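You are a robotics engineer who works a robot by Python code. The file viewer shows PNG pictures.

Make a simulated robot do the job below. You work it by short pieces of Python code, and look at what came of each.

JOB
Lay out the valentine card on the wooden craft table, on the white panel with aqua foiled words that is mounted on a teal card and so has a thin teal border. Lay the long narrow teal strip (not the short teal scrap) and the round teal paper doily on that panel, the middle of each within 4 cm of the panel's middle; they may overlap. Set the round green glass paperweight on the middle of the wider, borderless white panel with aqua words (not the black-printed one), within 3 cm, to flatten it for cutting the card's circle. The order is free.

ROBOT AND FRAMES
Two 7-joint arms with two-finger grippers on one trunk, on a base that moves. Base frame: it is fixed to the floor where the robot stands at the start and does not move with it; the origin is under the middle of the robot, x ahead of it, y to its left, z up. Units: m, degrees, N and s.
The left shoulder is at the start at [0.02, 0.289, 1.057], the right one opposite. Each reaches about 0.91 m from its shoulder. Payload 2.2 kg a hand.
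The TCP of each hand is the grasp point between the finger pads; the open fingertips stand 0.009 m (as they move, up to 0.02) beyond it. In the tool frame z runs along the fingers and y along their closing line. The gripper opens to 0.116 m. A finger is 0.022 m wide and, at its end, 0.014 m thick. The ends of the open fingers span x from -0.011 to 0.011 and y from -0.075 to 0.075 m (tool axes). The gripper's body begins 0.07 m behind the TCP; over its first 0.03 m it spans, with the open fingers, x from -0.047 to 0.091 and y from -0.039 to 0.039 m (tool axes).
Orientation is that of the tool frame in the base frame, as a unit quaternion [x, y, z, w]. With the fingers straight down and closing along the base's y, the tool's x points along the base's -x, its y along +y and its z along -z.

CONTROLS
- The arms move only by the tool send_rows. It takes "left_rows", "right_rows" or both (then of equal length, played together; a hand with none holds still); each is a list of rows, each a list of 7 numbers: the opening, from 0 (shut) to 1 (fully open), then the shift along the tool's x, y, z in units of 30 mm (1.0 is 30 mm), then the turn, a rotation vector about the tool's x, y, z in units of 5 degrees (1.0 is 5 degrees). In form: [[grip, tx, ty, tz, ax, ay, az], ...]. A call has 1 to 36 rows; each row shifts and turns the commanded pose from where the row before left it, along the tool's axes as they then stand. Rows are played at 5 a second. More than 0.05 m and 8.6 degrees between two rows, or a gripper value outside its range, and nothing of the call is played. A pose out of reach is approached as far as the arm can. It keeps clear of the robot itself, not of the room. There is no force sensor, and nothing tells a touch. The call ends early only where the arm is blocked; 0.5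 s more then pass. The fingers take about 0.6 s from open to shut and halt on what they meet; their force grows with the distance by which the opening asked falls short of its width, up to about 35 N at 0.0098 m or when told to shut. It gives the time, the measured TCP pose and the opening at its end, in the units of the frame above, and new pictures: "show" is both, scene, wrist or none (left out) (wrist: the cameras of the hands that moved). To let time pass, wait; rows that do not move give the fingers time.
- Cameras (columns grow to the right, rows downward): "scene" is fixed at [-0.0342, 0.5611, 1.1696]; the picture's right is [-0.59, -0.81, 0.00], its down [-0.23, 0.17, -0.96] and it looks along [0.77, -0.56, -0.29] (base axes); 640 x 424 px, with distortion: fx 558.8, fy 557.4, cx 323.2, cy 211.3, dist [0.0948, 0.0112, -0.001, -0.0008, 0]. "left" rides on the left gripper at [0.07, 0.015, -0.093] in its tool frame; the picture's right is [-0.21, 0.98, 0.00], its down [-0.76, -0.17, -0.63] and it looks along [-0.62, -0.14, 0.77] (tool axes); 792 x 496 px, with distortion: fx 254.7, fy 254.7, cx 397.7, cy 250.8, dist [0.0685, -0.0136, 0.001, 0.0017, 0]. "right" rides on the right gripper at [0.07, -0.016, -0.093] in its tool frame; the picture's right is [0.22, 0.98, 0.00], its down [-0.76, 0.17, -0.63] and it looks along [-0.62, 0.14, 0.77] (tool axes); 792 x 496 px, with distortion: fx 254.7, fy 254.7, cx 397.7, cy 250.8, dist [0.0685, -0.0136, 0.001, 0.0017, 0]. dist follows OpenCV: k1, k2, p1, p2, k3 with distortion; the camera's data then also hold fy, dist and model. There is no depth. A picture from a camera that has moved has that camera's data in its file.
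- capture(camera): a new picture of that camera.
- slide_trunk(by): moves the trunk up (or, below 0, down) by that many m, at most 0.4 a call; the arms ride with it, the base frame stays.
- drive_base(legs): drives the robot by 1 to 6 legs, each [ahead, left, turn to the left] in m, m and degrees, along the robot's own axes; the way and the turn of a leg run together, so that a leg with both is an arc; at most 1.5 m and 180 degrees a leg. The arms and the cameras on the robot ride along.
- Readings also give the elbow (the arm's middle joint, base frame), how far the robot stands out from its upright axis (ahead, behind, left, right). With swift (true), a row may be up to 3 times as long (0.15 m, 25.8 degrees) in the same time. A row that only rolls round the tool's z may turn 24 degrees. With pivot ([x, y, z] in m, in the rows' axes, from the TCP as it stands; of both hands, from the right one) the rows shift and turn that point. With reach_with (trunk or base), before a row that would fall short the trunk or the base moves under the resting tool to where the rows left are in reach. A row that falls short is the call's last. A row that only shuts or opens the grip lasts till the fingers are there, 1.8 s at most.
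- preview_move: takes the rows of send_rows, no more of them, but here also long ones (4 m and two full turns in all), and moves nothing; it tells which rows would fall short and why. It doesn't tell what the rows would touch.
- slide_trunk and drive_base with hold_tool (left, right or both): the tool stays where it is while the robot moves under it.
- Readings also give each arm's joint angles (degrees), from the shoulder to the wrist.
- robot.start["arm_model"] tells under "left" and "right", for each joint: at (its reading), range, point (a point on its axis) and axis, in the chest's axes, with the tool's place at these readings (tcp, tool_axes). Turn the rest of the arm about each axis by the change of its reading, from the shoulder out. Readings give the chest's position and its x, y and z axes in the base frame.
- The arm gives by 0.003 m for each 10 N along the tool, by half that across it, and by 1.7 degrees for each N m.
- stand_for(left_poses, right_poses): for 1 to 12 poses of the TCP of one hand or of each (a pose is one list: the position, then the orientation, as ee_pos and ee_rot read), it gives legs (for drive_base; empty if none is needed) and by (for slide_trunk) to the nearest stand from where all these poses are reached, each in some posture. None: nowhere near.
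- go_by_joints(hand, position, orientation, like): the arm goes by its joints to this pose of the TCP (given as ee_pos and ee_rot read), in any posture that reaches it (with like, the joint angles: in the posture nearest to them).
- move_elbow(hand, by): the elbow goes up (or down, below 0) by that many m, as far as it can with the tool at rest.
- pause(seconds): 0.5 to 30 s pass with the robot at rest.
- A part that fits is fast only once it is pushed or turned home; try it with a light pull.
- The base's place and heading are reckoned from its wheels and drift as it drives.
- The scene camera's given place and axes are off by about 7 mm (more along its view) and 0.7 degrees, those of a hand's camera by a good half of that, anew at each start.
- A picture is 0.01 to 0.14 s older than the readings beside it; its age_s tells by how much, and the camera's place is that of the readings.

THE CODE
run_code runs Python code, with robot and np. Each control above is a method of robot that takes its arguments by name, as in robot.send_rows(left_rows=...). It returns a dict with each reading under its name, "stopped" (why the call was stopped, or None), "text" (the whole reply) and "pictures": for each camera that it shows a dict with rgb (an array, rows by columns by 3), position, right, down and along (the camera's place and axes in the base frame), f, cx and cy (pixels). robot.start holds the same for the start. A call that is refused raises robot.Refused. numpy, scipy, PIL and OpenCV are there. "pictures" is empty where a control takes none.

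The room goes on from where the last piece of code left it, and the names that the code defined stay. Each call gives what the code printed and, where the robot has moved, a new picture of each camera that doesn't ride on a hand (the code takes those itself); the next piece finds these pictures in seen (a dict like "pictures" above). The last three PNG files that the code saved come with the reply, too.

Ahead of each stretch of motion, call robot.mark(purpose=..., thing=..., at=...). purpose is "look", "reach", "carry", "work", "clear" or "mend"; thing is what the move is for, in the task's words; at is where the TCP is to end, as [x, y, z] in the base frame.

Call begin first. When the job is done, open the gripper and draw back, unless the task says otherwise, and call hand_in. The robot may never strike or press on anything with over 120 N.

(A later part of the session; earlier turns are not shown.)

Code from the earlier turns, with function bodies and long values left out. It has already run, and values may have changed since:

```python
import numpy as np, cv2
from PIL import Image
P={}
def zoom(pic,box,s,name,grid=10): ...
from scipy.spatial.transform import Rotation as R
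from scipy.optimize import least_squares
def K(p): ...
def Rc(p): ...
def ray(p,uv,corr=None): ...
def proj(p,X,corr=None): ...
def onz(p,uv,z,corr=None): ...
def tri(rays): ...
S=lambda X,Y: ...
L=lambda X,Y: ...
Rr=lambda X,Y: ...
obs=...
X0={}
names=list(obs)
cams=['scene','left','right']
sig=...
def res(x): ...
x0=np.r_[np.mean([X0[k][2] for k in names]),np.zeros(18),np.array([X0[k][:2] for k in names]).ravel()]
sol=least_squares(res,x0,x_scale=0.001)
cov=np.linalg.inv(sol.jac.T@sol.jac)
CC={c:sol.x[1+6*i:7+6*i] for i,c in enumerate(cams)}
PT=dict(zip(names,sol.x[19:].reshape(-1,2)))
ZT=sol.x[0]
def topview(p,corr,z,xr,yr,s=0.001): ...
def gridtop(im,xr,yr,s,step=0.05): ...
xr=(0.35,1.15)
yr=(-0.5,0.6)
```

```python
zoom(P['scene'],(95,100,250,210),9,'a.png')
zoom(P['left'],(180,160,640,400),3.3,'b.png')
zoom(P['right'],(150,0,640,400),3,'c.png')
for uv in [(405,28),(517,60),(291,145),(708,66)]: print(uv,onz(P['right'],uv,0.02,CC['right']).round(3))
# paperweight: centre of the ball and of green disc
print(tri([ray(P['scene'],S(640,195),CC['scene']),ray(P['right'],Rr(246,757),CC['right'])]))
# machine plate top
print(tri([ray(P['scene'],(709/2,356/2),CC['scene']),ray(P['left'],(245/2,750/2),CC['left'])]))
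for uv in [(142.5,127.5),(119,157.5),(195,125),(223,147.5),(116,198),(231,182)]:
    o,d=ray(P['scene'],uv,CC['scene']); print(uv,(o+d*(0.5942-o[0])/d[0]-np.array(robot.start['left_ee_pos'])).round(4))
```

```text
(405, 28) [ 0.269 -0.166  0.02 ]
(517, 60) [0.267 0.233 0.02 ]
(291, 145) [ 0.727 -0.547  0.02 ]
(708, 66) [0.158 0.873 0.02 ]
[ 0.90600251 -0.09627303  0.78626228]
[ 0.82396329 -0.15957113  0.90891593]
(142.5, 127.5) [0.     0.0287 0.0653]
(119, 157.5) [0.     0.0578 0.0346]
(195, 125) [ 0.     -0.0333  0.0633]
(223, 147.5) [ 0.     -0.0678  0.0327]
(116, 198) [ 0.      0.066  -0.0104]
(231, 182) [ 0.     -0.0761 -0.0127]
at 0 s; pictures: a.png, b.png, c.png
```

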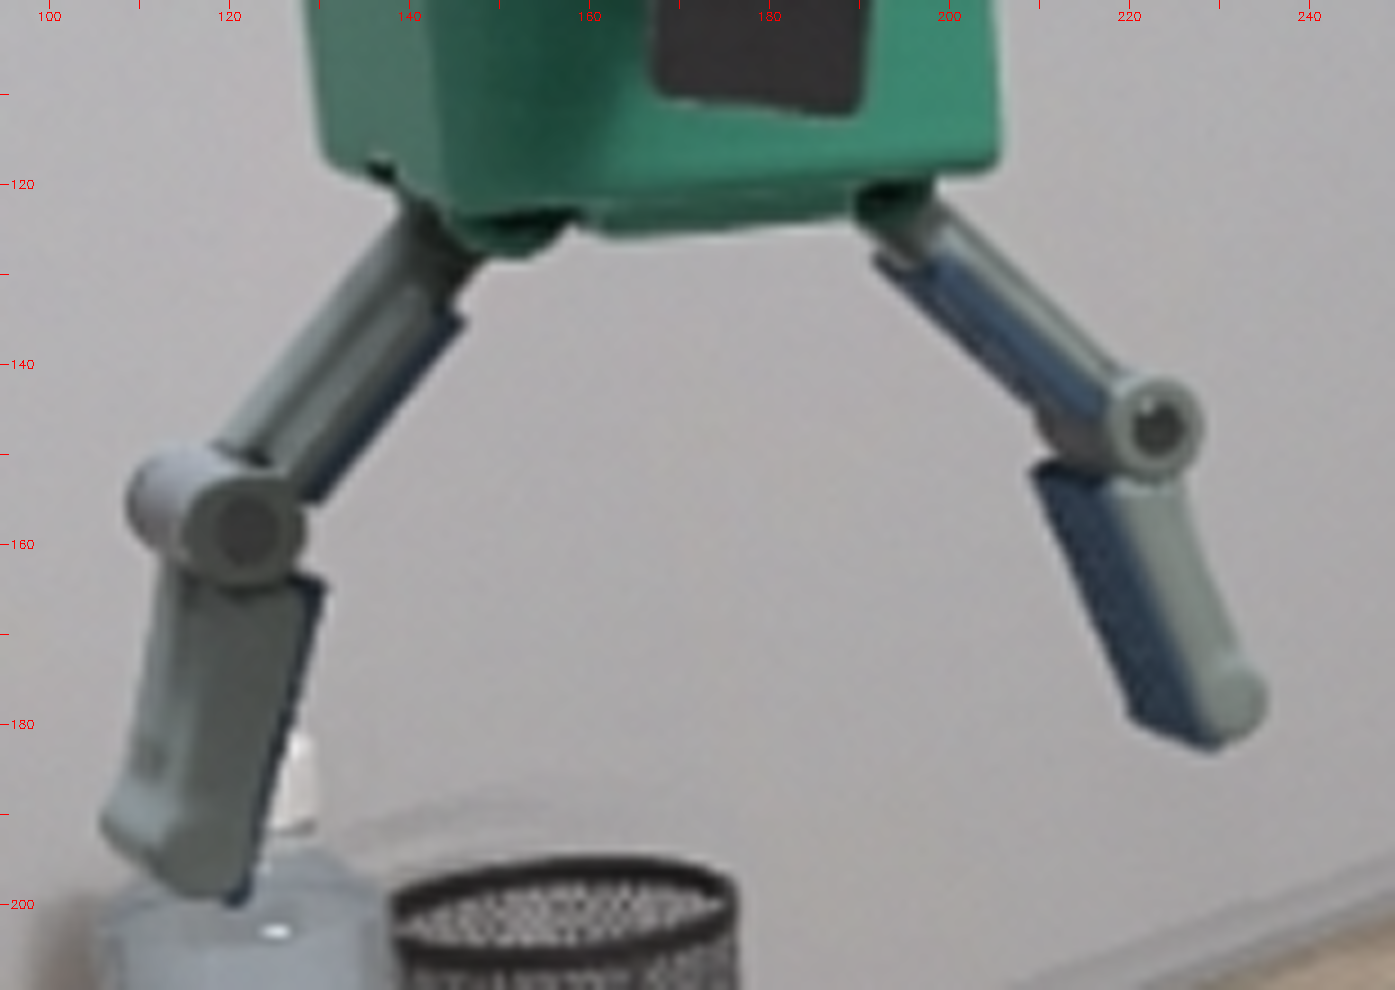

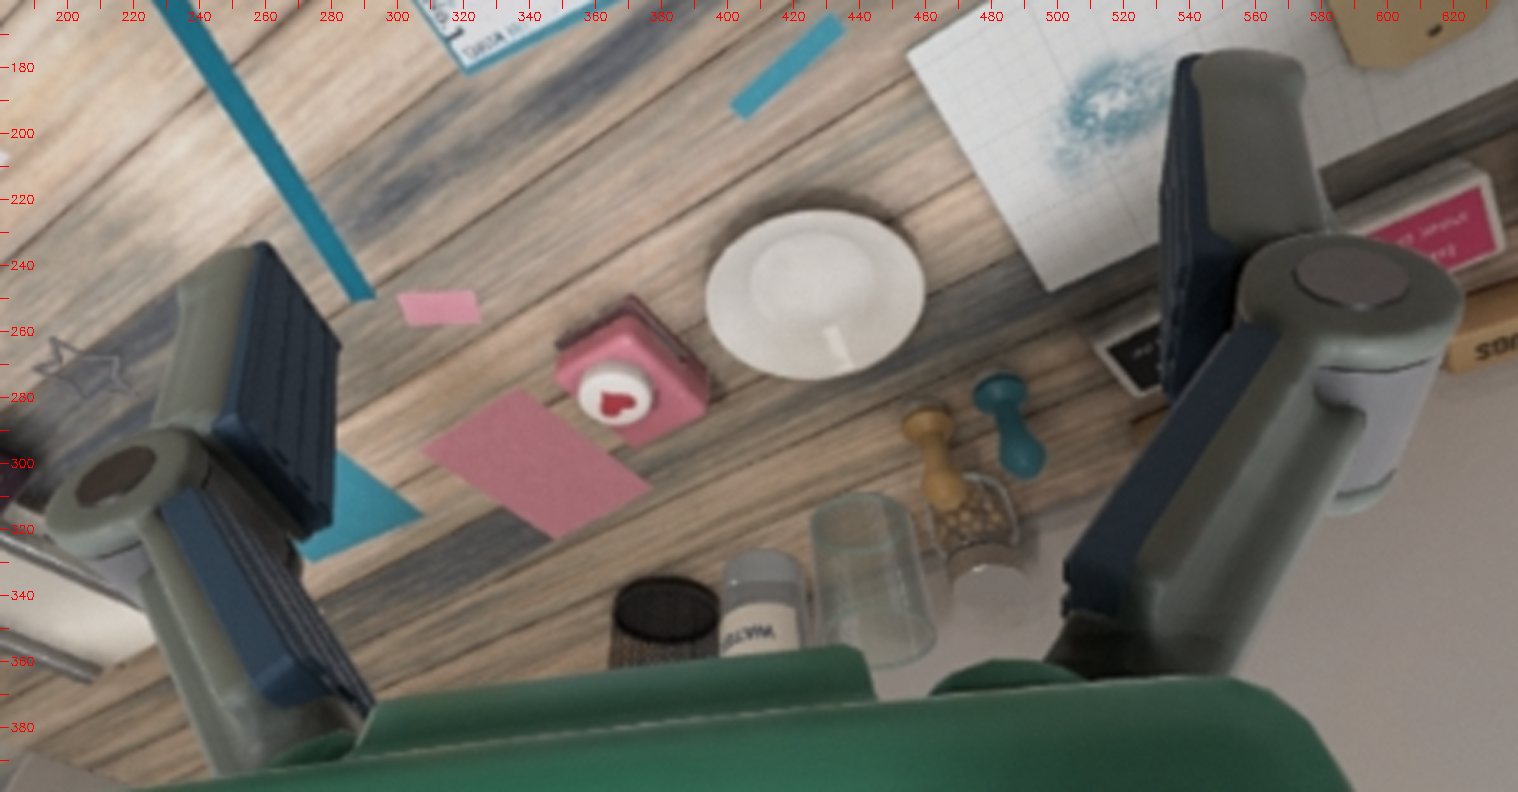

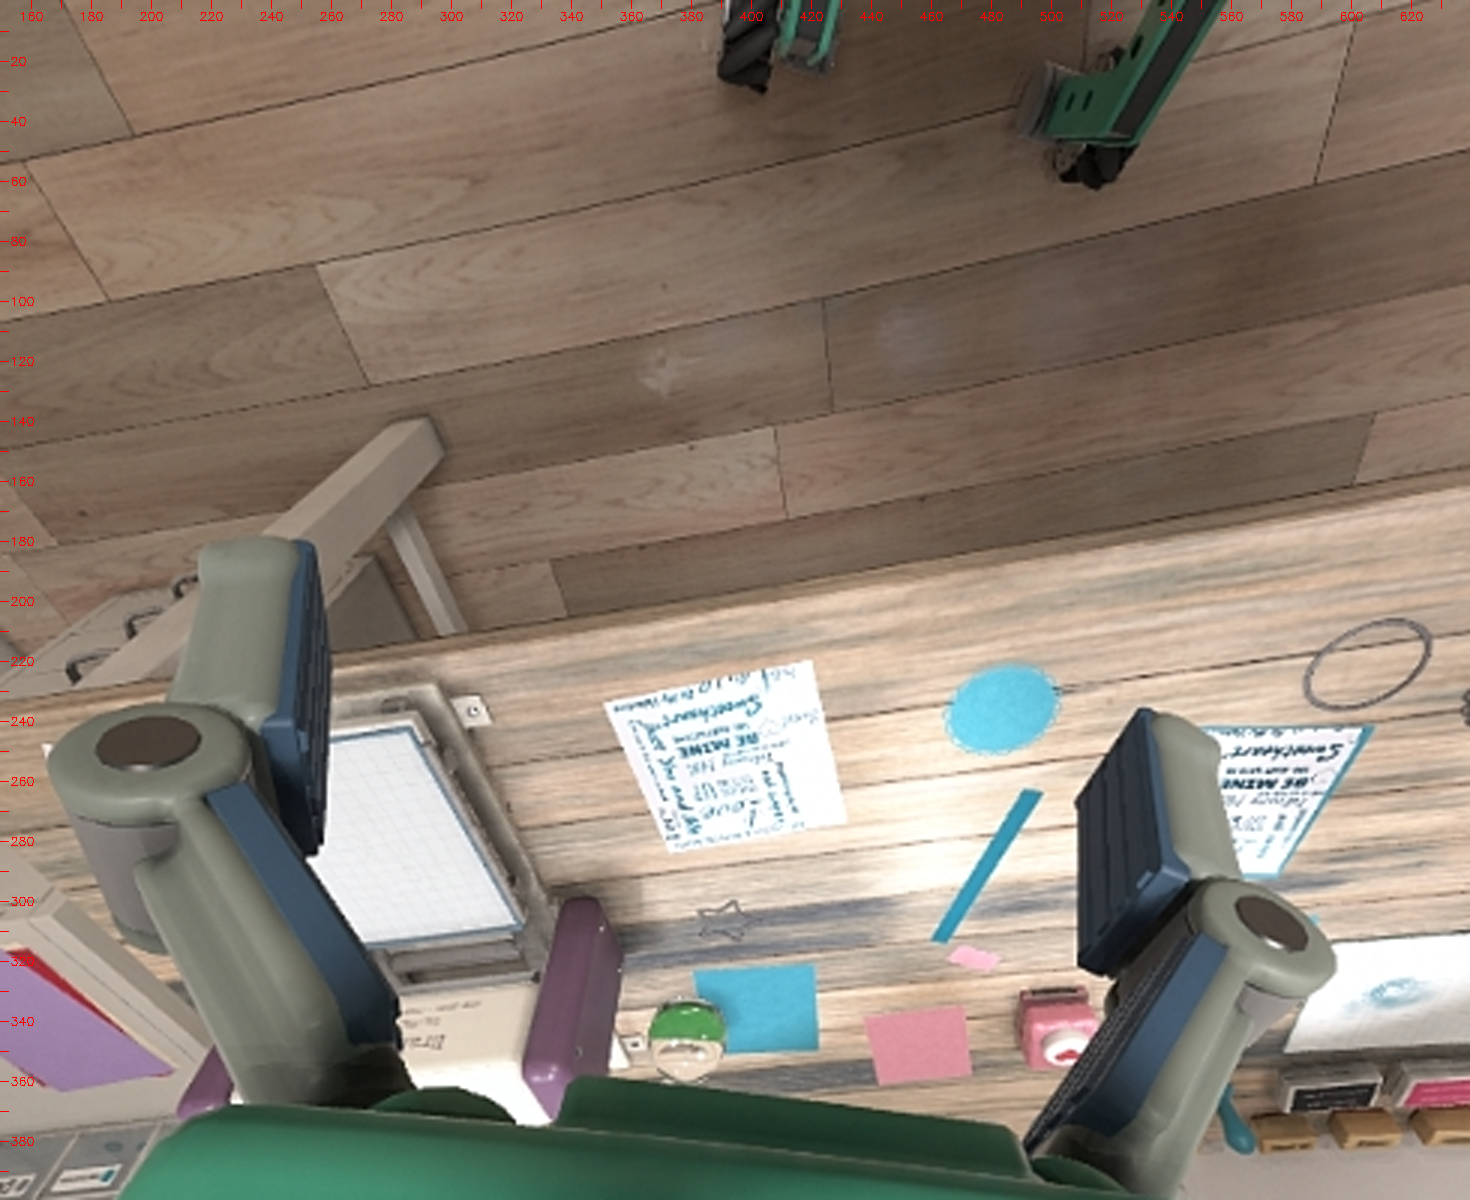

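```python
R0=R.from_quat([0,1,0,0])
def ori(yaw,tilt=0):
    # yaw about base z; tilt>0: fingers lean away from the robot (point forward)
    return R.from_euler('z',yaw,degrees=True)*R.from_euler('y',-tilt,degrees=True)*R0
def pose(p,yaw,tilt=0): return list(map(float,p))+list(map(float,ori(yaw,tilt).as_quat()))
cA=np.mean([PT[k] for k in names if k[0]=='A'],0);cB=np.mean([PT[k] for k in names if k[0]=='B'],0);cS=np.mean([PT[k] for k in names if k[0]=='S'],0)
print(cA,cB,cS)
lp=[pose([*cS,.78],0),pose([*cS,.86],0),pose([*cA,.78],-24),pose([.532,.036,.775],0),pose([*cA,.78],0)]
for tl in [0,15,25]:
    rp=[pose([.906,-.096,.785],23,tl),pose([.906,-.096,.88],23,tl),pose([*cB,.785],23,tl)]
    print(tl,robot.stand_for(left_poses=lp,right_poses=rp)['text'])
print(robot.stand_for(left_poses=lp)['text'])
for uv in [(400,205),(640,157),(330,213)]: print(onz(P['right'],uv,ZT,CC['right']))
```

```text
[0.57528982 0.22399334] [ 0.61516448 -0.11891712] [0.67586856 0.08421198]
0 legs: [[0.3, -0.15, 0.0], [0.0, 0.0, 30.0]]
by: 0.0
15 legs: [[0.225, 0.0, 0.0], [0.0, 0.0, 15.0]]
by: -0.1
25 legs: [[0.225, -0.075, 0.0], [0.0, 0.0, 15.0]]
by: 0.0
legs: [[0.15, 0.0, 0.0]]
by: 0.0
[ 0.50281564 -0.13237118  0.75980773]
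[0.35222071 0.19212806 0.75980773]
[ 0.54563002 -0.2488725   0.75980773]
at 0 s; pictures: scene
```

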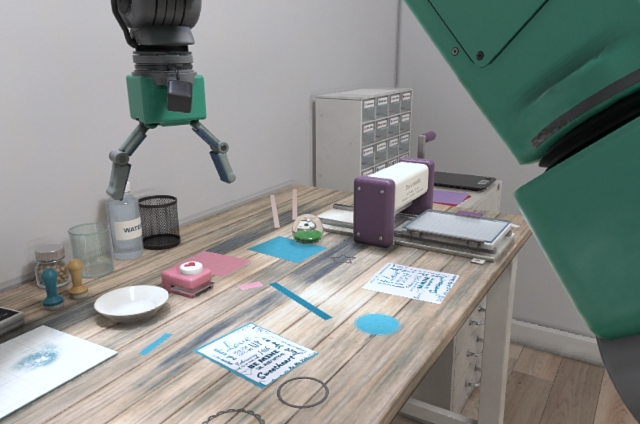

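```python
AM=robot.start['arm_model']
def fk(hand,q):
    m=AM[hand];T=np.eye(4)
    el=None
    for i in range(7):
        a=np.array(m['axis'][i]);a/=np.linalg.norm(a);p=np.array(m['point'][i])
        Rm=R.from_rotvec(a*np.radians(q[i]-m['at'][i])).as_matrix()
        Ti=np.eye(4);Ti[:3,:3]=Rm;Ti[:3,3]=p-Rm@p
        if i==3: el=T[:3,:3]@p+T[:3,3]
        T=T@Ti
    pos=T[:3,:3]@np.array(m['tcp'])+T[:3,3]
    Ax=T[:3,:3]@np.array(m['tool_axes']).T
    return pos,Ax,el
def ik(hand,p,Rt,base,q0=None,zc=1.0564):
    Rb=R.from_euler('z',base[2],degrees=True).as_matrix()
    pc=Rb.T@(np.array(p)-[base[0],base[1],zc])-[0.0033,0,0];Rt=Rb.T@Rt.as_matrix()
    m=AM[hand];q0=np.array(m['at'] if q0 is None else q0,float);rg=np.array(m['range'])
    def f(q):
        pos,Ax,_=fk(hand,q)
        return np.r_[(pos-pc)*1000,np.degrees(R.from_matrix(Ax@Rt.T).as_rotvec())*3,(q-q0)*0.003]
    s=least_squares(f,np.clip(q0,rg[:,0]+2.1,rg[:,1]-2.1),bounds=(rg[:,0]+2,rg[:,1]-2))
    return s.x,np.linalg.norm(s.fun[:3])
for base in [(0.19,-0.14,25),(0.2,-0.12,25),(0.2,-0.15,30)]:
    print(base,'edge dist',0.40-(0.908*base[0]+0.42*base[1]))
    for h,p,yaw,tl in [('left',[*cS,.78],0,0),('left',[*cA,.78],-24,0),('left',[*cA,.78],50,0),('left',[.532,.036,.775],0,0),('left',[*cA,.78],0,0),
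        ('right',[.906,-.096,.785],23,0),('right',[.906,-.096,.785],23,15),('right',[.906,-.096,.785],23,25),('right',[.89,-.1,.86],23,15),('right',[*cB,.785],23,15)]:
        q,e=ik(h,p,ori(yaw,tl),base);print(' ',h,np.round(p,3),yaw,tl,q.round(0),round(e,1))
```

```text
(0.19, -0.14, 25) edge dist 0.28628000000000003
  left [0.676 0.084 0.78 ] 0 0 [120. -21.  21.  74. -11. -45.  12.] 0.0
  left [0.575 0.224 0.78 ] -24 0 [128.  -5.  15.  99. -17. -31. -22.] 0.0
  left [0.575 0.224 0.78 ] 50 0 [130. -18.   3.  99.  18. -31.  25.] 0.0
  left [0.532 0.036 0.775] 0 0 [135. -21.  30. 108. -19. -25.  28.] 0.0
  left [0.575 0.224 0.78 ] 0 0 [129.  -9.  11.  99.  -6. -30.  -6.] 0.0
  right [ 0.906 -0.096  0.785] 23 0 [108.   8.  22.  54. -27. -59.  17.] 0.0
  right [ 0.906 -0.096  0.785] 23 15 [116.   8.  16.  73. -34. -34.  27.] 0.0
  right [ 0.906 -0.096  0.785] 23 25 [120.   2.   8.  83. -35. -16.  34.] 0.0
  right [ 0.89 -0.1   0.86] 23 15 [126.   9.  17.  79. -33. -38.  27.] 0.0
  right [ 0.615 -0.119  0.785] 23 15 [143. -21.  14. 130. -13.   4.  39.] 0.0
(0.2, -0.12, 25) edge dist 0.26880000000000004
  left [0.676 0.084 0.78 ] 0 0 [121. -21.  24.  77. -15. -44.  16.] 0.0
  left [0.575 0.224 0.78 ] -24 0 [130.  -6.  16. 102. -16. -29. -20.] 0.0
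  left [0.575 0.224 0.78 ] 50 0 [132. -19.   5. 102.  19. -30.  26.] 0.0
  left [0.532 0.036 0.775] 0 0 [135. -21.  34. 109. -25. -25.  36.] 0.0
  left [0.575 0.224 0.78 ] 0 0 [131. -11.  12. 102.  -5. -28.  -5.] 0.0
  right [ 0.906 -0.096  0.785] 23 0 [111.  10.  21.  61. -28. -55.  18.] 0.0
  right [ 0.906 -0.096  0.785] 23 15 [119.   9.  15.  79. -35. -31.  28.] 0.0
  right [ 0.906 -0.096  0.785] 23 25 [122.   3.   6.  87. -34. -12.  33.] 0.0
  right [ 0.89 -0.1   0.86] 23 15 [129.  11.  16.  84. -34. -35.  28.] 0.0
  right [ 0.615 -0.119  0.785] 23 15 [144. -20.  13. 134. -12.   8.  38.] 0.0
(0.2, -0.15, 30) edge dist 0.2814
  left [0.676 0.084 0.78 ] 0 0 [118. -21.  27.  71. -19. -48.  14.] 0.0
  left [0.575 0.224 0.78 ] -24 0 [127.  -7.  17.  95. -17. -34. -24.] 0.0
  left [0.575 0.224 0.78 ] 50 0 [129. -20.   5.  95.  16. -34.  25.] 0.0
  left [0.532 0.036 0.775] 0 0 [133. -21.  33. 106. -25. -27.  29.] 0.0
  left [0.575 0.224 0.78 ] 0 0 [128. -11.  13.  95.  -6. -33.  -8.] 0.0
  right [ 0.906 -0.096  0.785] 23 0 [113.  13.  19.  66. -28. -53.  21.] 0.0
  right [ 0.906 -0.096  0.785] 23 15 [121.  11.  12.  82. -35. -29.  31.] 0.0
  right [ 0.906 -0.096  0.785] 23 25 [124.   3.   2.  90. -31. -10.  35.] 0.0
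  right [ 0.89 -0.1   0.86] 23 15 [131.  12.  13.  87. -34. -34.  31.] 0.0
  right [ 0.615 -0.119  0.785] 23 15 [144. -21.  13. 134.  -9.   7.  40.] 0.0
at 0 s; pictures: none, as the robot has not moved
```

```python
robot.mark(purpose='reach',thing='long narrow teal strip',at=[0.676,0.084,0.78])
r=robot.drive_base(legs=[[0.167,-0.188,23]])
print(r['text'])
last=r
P1={}
for c in ['left','right','scene']:
    rr=robot.capture(camera=c);P1[c]=rr['pictures'][c]
for c in ['left','right']:
    im=Image.fromarray(P1[c]['rgb']);im.resize((im.width*2,im.height*2),Image.LANCZOS).save(f'{c}1.png')
```

```text
time: 2.3
left_ee_pos: [0.6161, 0.3774, 1.0131]
left_ee_rot: [-0.202, 0.979, 0.0, -0.001]
left_width: 0.1144
left_joint angles: [142.1, 2.2, -0.9, 74.8, -1.3, -67.2, -1.6]
left_elbow: [0.3245, 0.2389, 1.3253]
right_ee_pos: [0.5967, -0.1584, 1.0578]
right_ee_rot: [-0.202, 0.979, 0.0, -0.001]
right_width: 0.1146
right_joint angles: [170.0, 12.4, 30.1, 117.8, -18.0, -60.8, 37.6]
right_elbow: [0.4323, -0.423, 1.4041]
trunk travel left (down, up): [-0.2, 0.29]
robot x, y, heading: [0.1929, -0.1456, 23.2]
stands out: [0.641, 0.293, 0.388, 0.422]
chest position: [0.198, -0.1428, 1.0556]
chest axes: [[0.9185, 0.3953, -0.0035], [-0.3953, 0.9185, 0.0], [0.0032, 0.0014, 1.0]]
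at 2 s; pictures: scene, left1.png, right1.png
```

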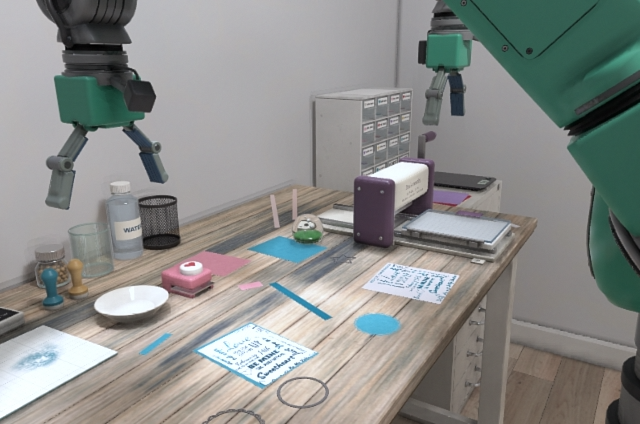

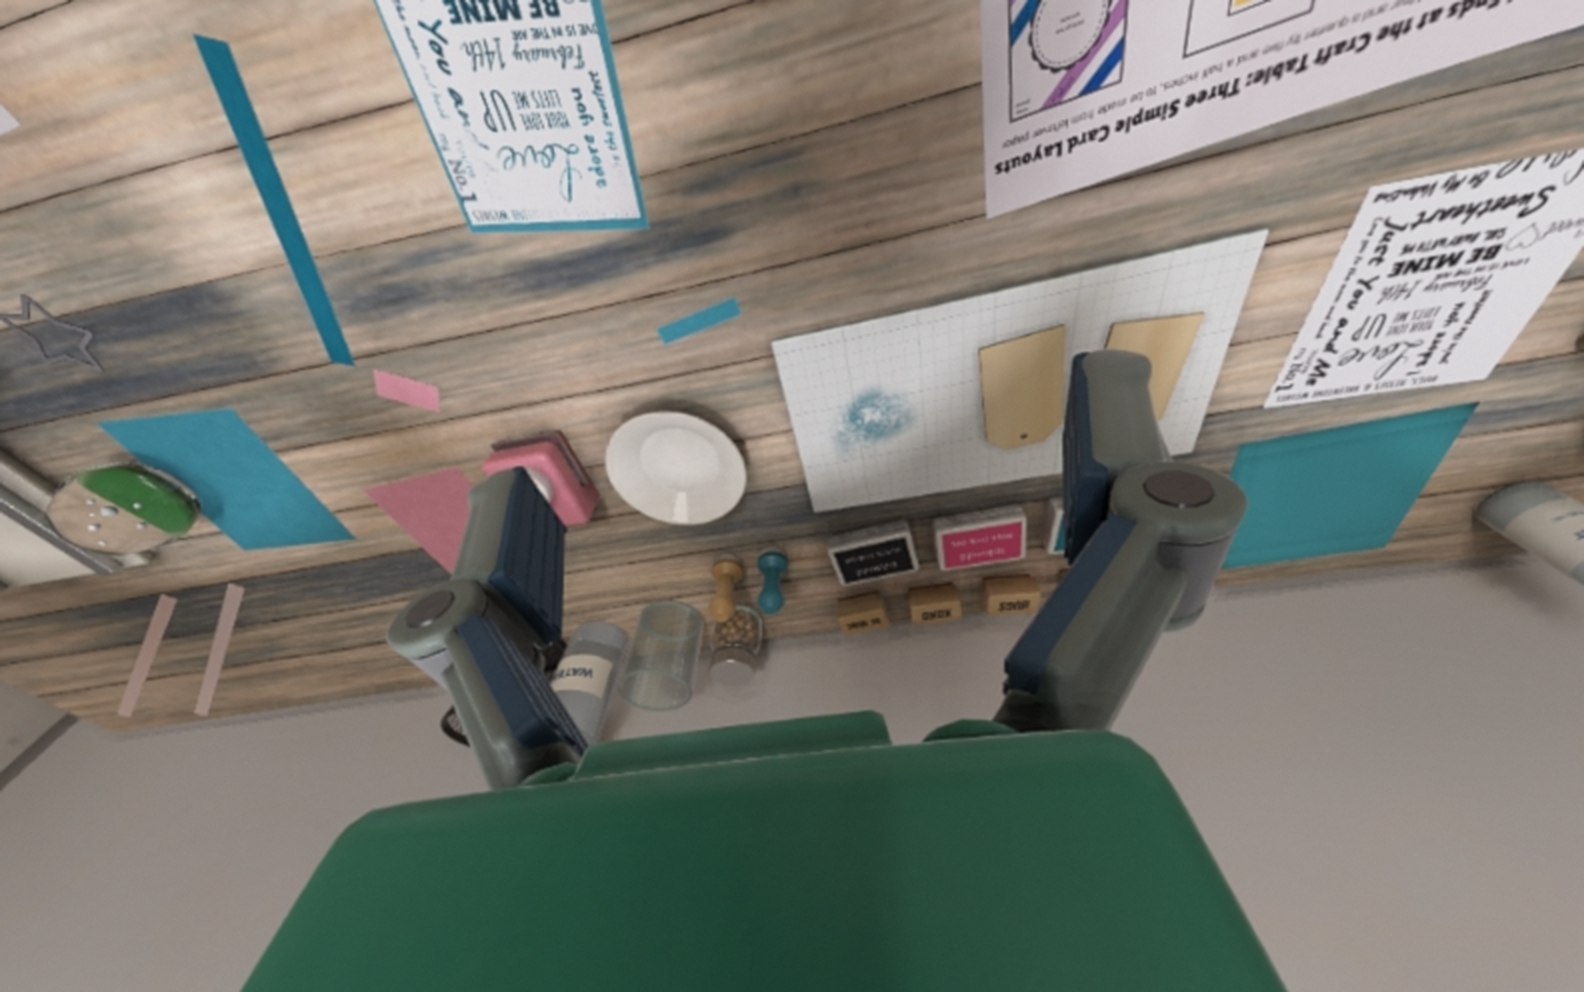

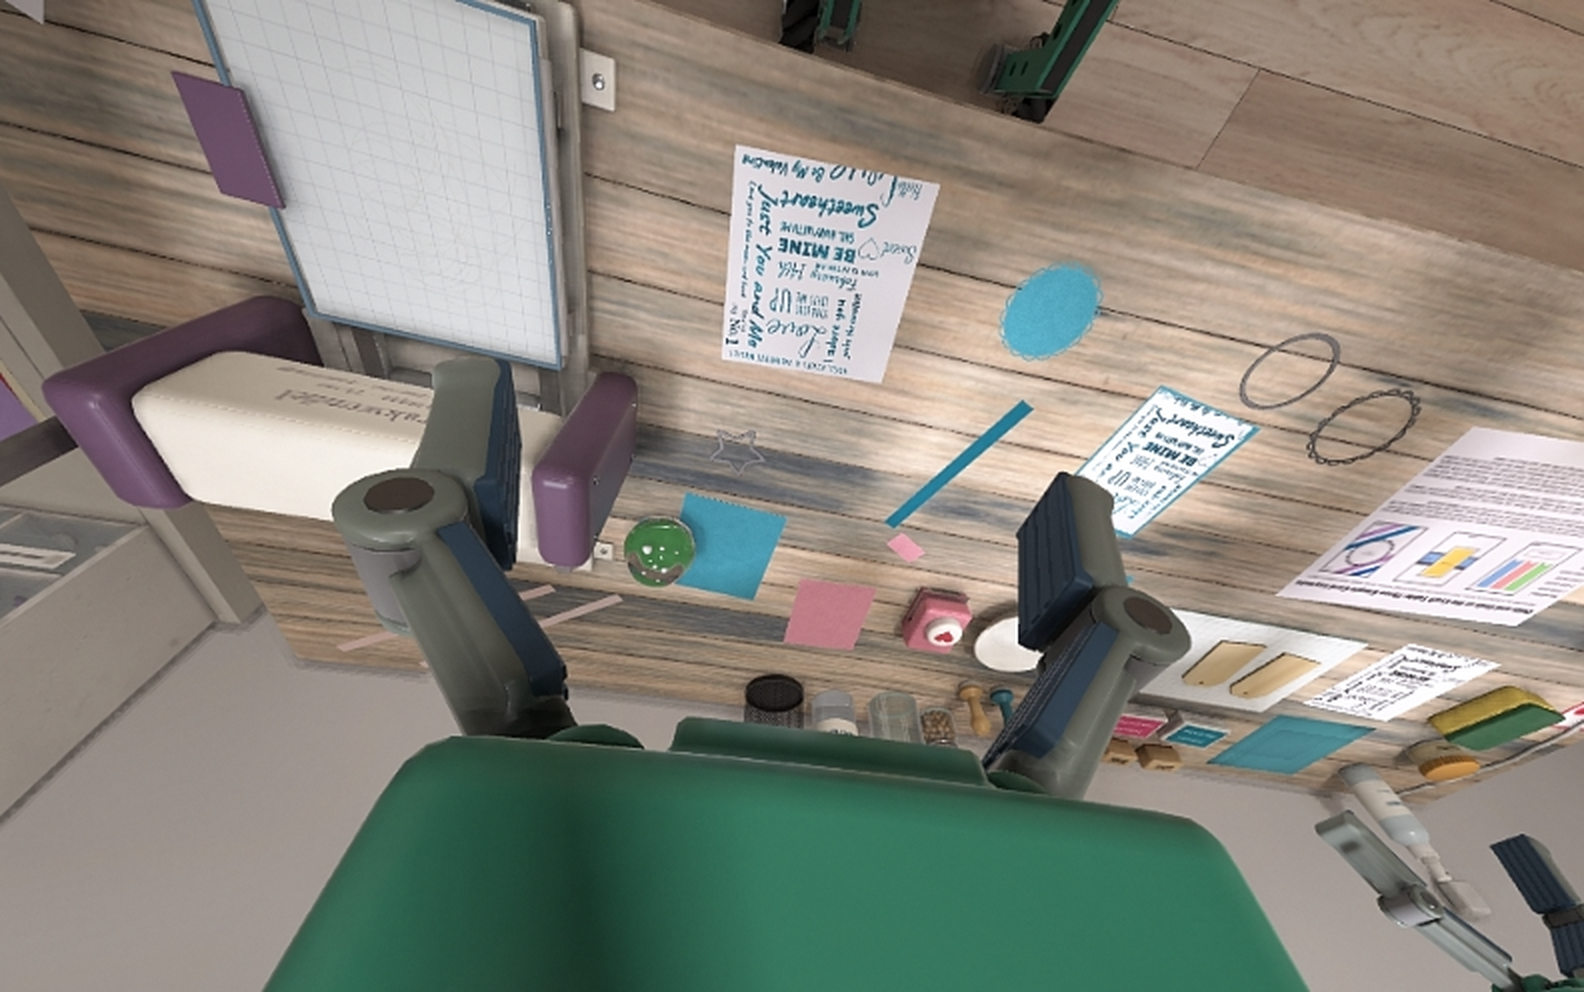

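```python
xr=(0.40,1.05);yr=(-0.3,0.5)
for c in ['left','right']:
    Image.fromarray(gridtop(topview(P1[c],CC[c],ZT,xr,yr,0.0006),xr,yr,0.0006)).save(f'top_{c}.png')
zoom(P1['right'],(290,235,410,310),10,'c.png')
```

```text
at 2 s; pictures: top_left.png, top_right.png, c.png
```

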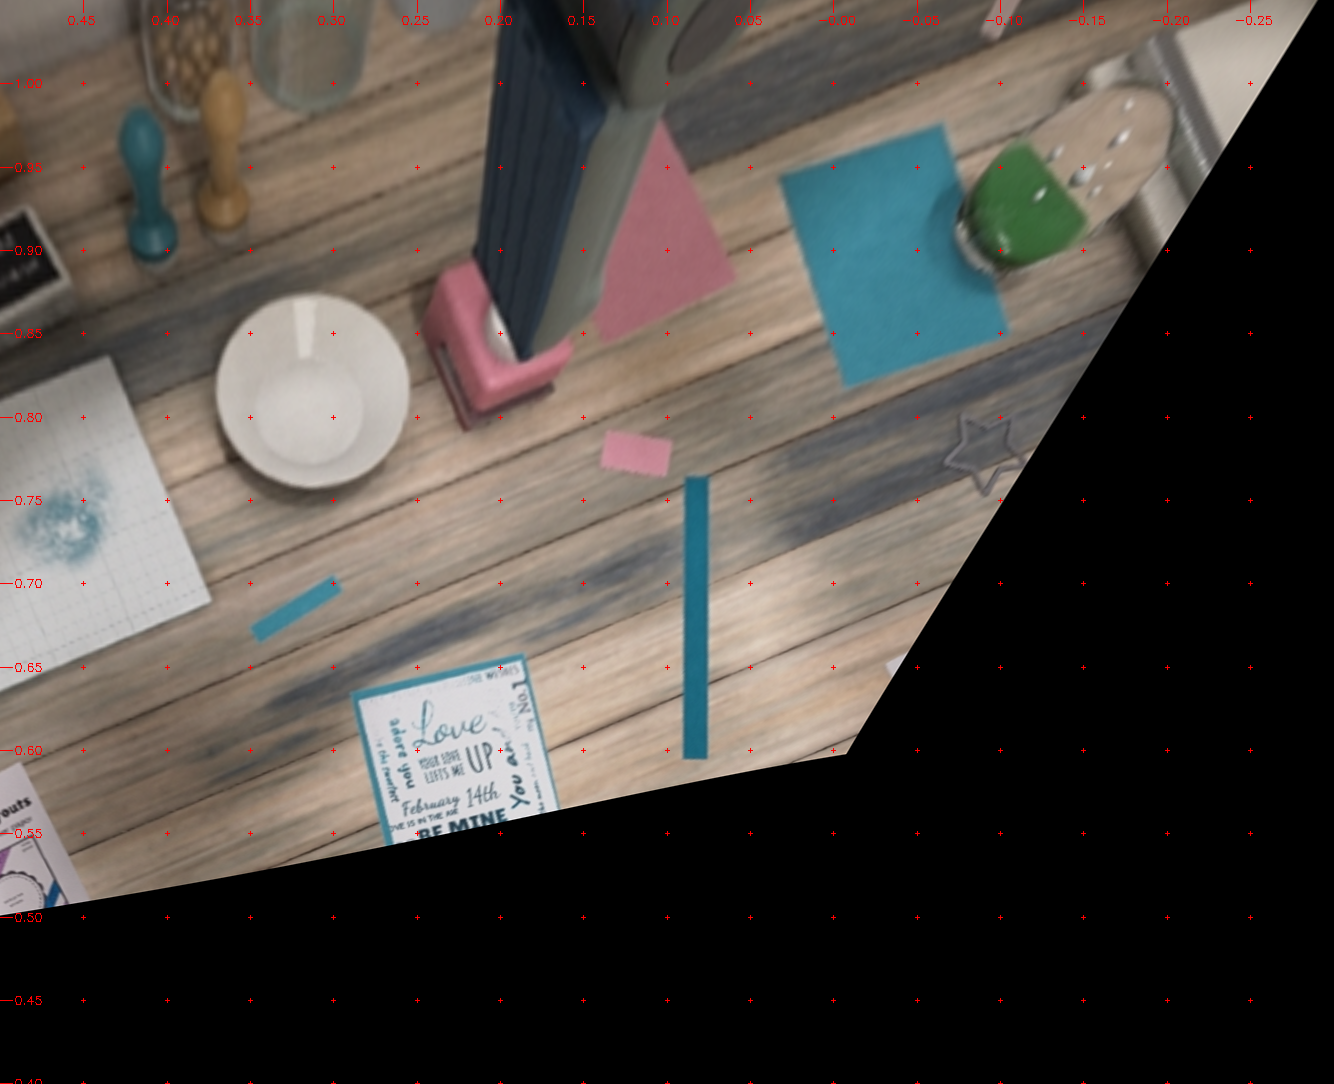

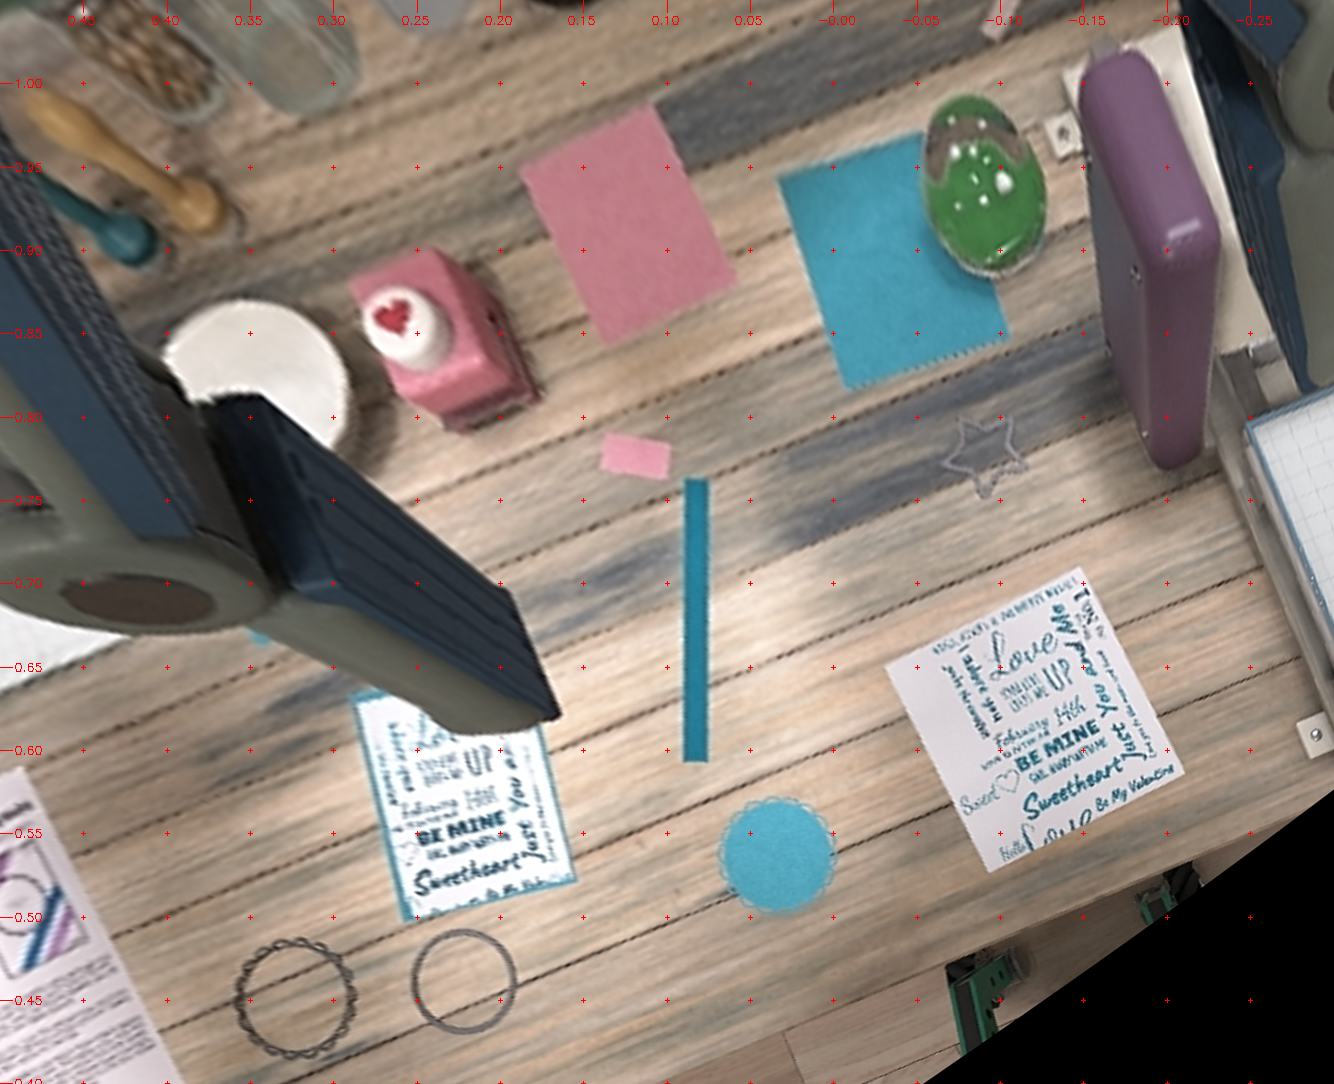

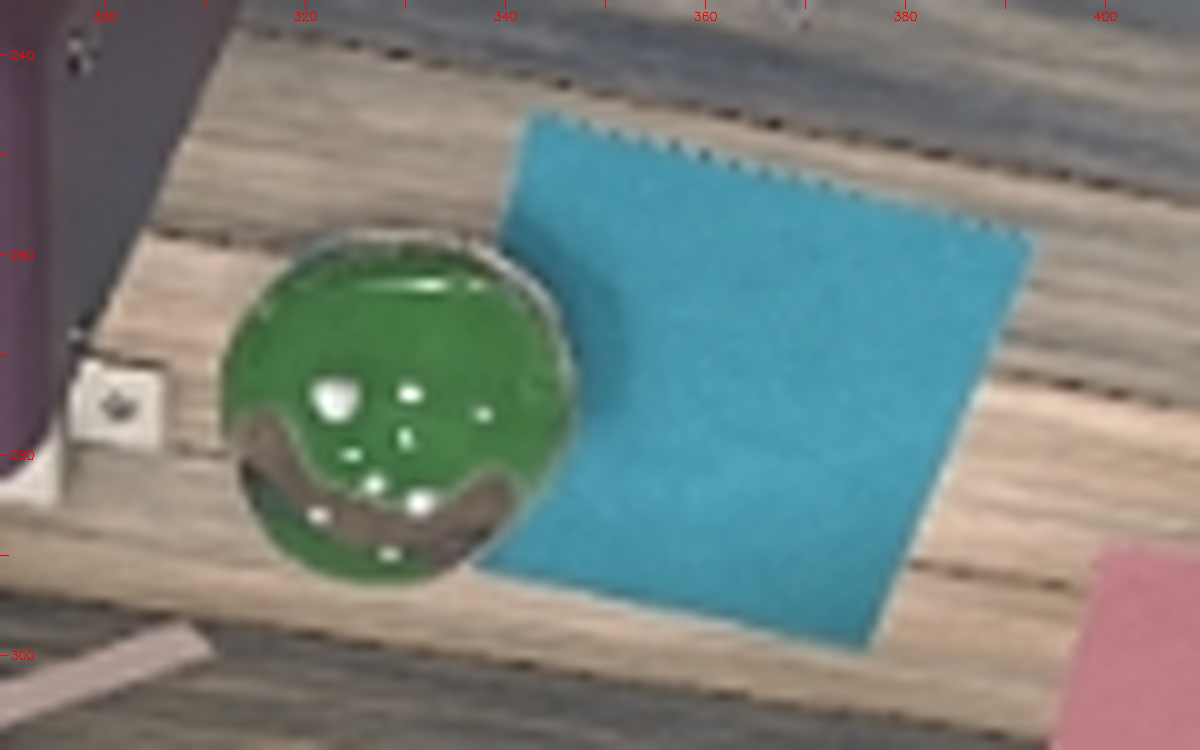

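```python
from scipy.spatial.transform import Slerp
def cur(h,r=None):
    r=last if r is None else r
    return np.array(r[h+'_ee_pos'],float),R.from_quat(r[h+'_ee_rot'])
def rows_from(p0,R0_,poses,grips):
    rows=[];p=np.array(p0);Rm=R0_
    for (pn,Rn),g in zip(poses,grips):
        t=Rm.inv().apply(np.array(pn)-p)/0.03;a=np.degrees((Rm.inv()*Rn).as_rotvec())/5
        rows.append([float(np.clip(g,0,1)),*map(float,t),*map(float,a)]);p=np.array(pn);Rm=Rn
    return rows
def ease(u): return 0.5*u+0.5*(3*u*u-2*u**3)
def bez(ctrl,n,ez=ease):
    ctrl=np.array(ctrl,float);from scipy.special import comb
    N=len(ctrl)-1;t=np.linspace(0,1,400)
    B=np.array([comb(N,i)*t**i*(1-t)**(N-i) for i in range(N+1)]).T@ctrl
    s=np.r_[0,np.cumsum(np.linalg.norm(np.diff(B,axis=0),axis=1))];s/=s[-1]
    u=ez(np.arange(1,n+1)/n)
    return np.array([np.interp(u,s,B[:,k]) for k in range(3)]).T,u
def plan(p0,Ra,ctrl,Rb,g0,g1,n,rot=(0,1),gr=(0,1)):
    pts,u=bez([p0]+list(ctrl),n)
    sl=Slerp([0,1],R.concatenate([Ra,Rb]))
    ur=np.clip((u-rot[0])/(rot[1]-rot[0]),0,1);ug=np.clip((u-gr[0])/(gr[1]-gr[0]),0,1)
    return [(p,sl(x)) for p,x in zip(pts,ur)],list(g0+(g1-g0)*ug)
p0,Ra=cur('left')
tgt=np.array([0.680,0.082,0.835])
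poses,gs=plan(p0,Ra,[[0.675,0.11,0.95],tgt],ori(0),1.0,0.30,12,rot=(0,0.9),gr=(0,0.8))
rows=rows_from(p0,Ra,poses,gs)
print(np.round(rows,2))
pv=robot.preview_move(left_rows=rows);print(pv['text'])
```

```text
[[ 0.95  0.12 -0.6   0.15  0.   -0.    0.27]
 [ 0.89  0.14 -0.8   0.21 -0.   -0.    0.36]
 [ 0.82  0.13 -0.96  0.27 -0.   -0.    0.43]
 [ 0.74  0.11 -1.08  0.34 -0.   -0.    0.48]
 [ 0.65  0.07 -1.15  0.41  0.   -0.    0.52]
 [ 0.56  0.01 -1.16  0.49  0.   -0.    0.54]
 [ 0.47 -0.04 -1.12  0.58 -0.   -0.    0.54]
 [ 0.38 -0.08 -1.02  0.66  0.   -0.    0.52]
 [ 0.3  -0.11 -0.86  0.73 -0.   -0.    0.48]
 [ 0.3  -0.1  -0.64  0.77  0.   -0.    0.43]
 [ 0.3  -0.08 -0.4   0.73 -0.   -0.    0.11]
 [ 0.3  -0.04 -0.2   0.59  0.    0.    0.  ]]
every row is in reach
at 2 s; pictures: scene
```

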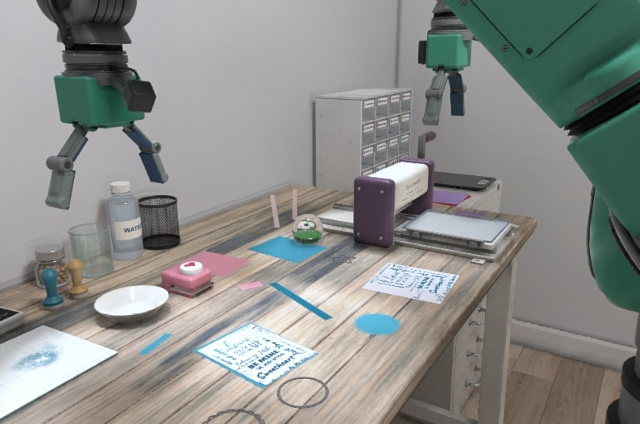

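```python
tgt=np.array([0.680,0.082,0.812])
poses,gs=plan(p0,Ra,[[0.678,0.10,0.94],tgt],ori(0),1.0,0.28,12,rot=(0,0.85),gr=(0,0.8))
rows=rows_from(p0,Ra,poses,gs)
robot.mark(purpose='reach',thing='long narrow teal strip',at=[0.680,0.082,0.78])
last=robot.send_rows(left_rows=rows);print(last['text'])
def snap(c,name=None,s=2):
    rr=robot.capture(camera=c);p=rr['pictures'][c]
    p['tcp']={h:cur(h,rr) for h in ['left','right']} if 'left_ee_pos' in rr else {h:cur(h) for h in ['left','right']}
    if name:
        im=Image.fromarray(p['rgb']);im.resize((int(im.width*s),int(im.height*s)),Image.LANCZOS).save(name)
    return p
P2={'left':snap('left','left2.png'),'scene':snap('scene')}
zoom(P2['scene'],(230,200,390,340),8,'a.png')
```

```text
time: 5.9
left_ee_pos: [0.6802, 0.0815, 0.8139]
left_ee_rot: [-0.002, 1.0, 0.0, -0.001]
left_width: 0.0306
left_joint angles: [124.4, -14.2, 27.5, 79.2, -20.8, -47.0, 18.6]
left_elbow: [0.4182, 0.1524, 1.2335]
right_ee_pos: [0.597, -0.1587, 1.0576]
right_ee_rot: [-0.202, 0.979, 0.001, -0.001]
right_width: 0.1146
right_joint angles: [170.1, 12.3, 30.2, 117.7, -18.0, -60.9, 37.7]
right_elbow: [0.4311, -0.4209, 1.4051]
left joints allow a turn about the tool's z of: [210.0, -30.0]
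trunk travel left (down, up): [-0.2, 0.29]
robot x, y, heading: [0.1928, -0.1452, 23.2]
stands out: [0.594, 0.292, 0.357, 0.423]
chest position: [0.1991, -0.1435, 1.0556]
chest axes: [[0.9185, 0.3954, -0.0036], [-0.3954, 0.9185, 0.0013], [0.0038, 0.0003, 1.0]]
at 6 s; pictures: scene, left2.png, a.png
```

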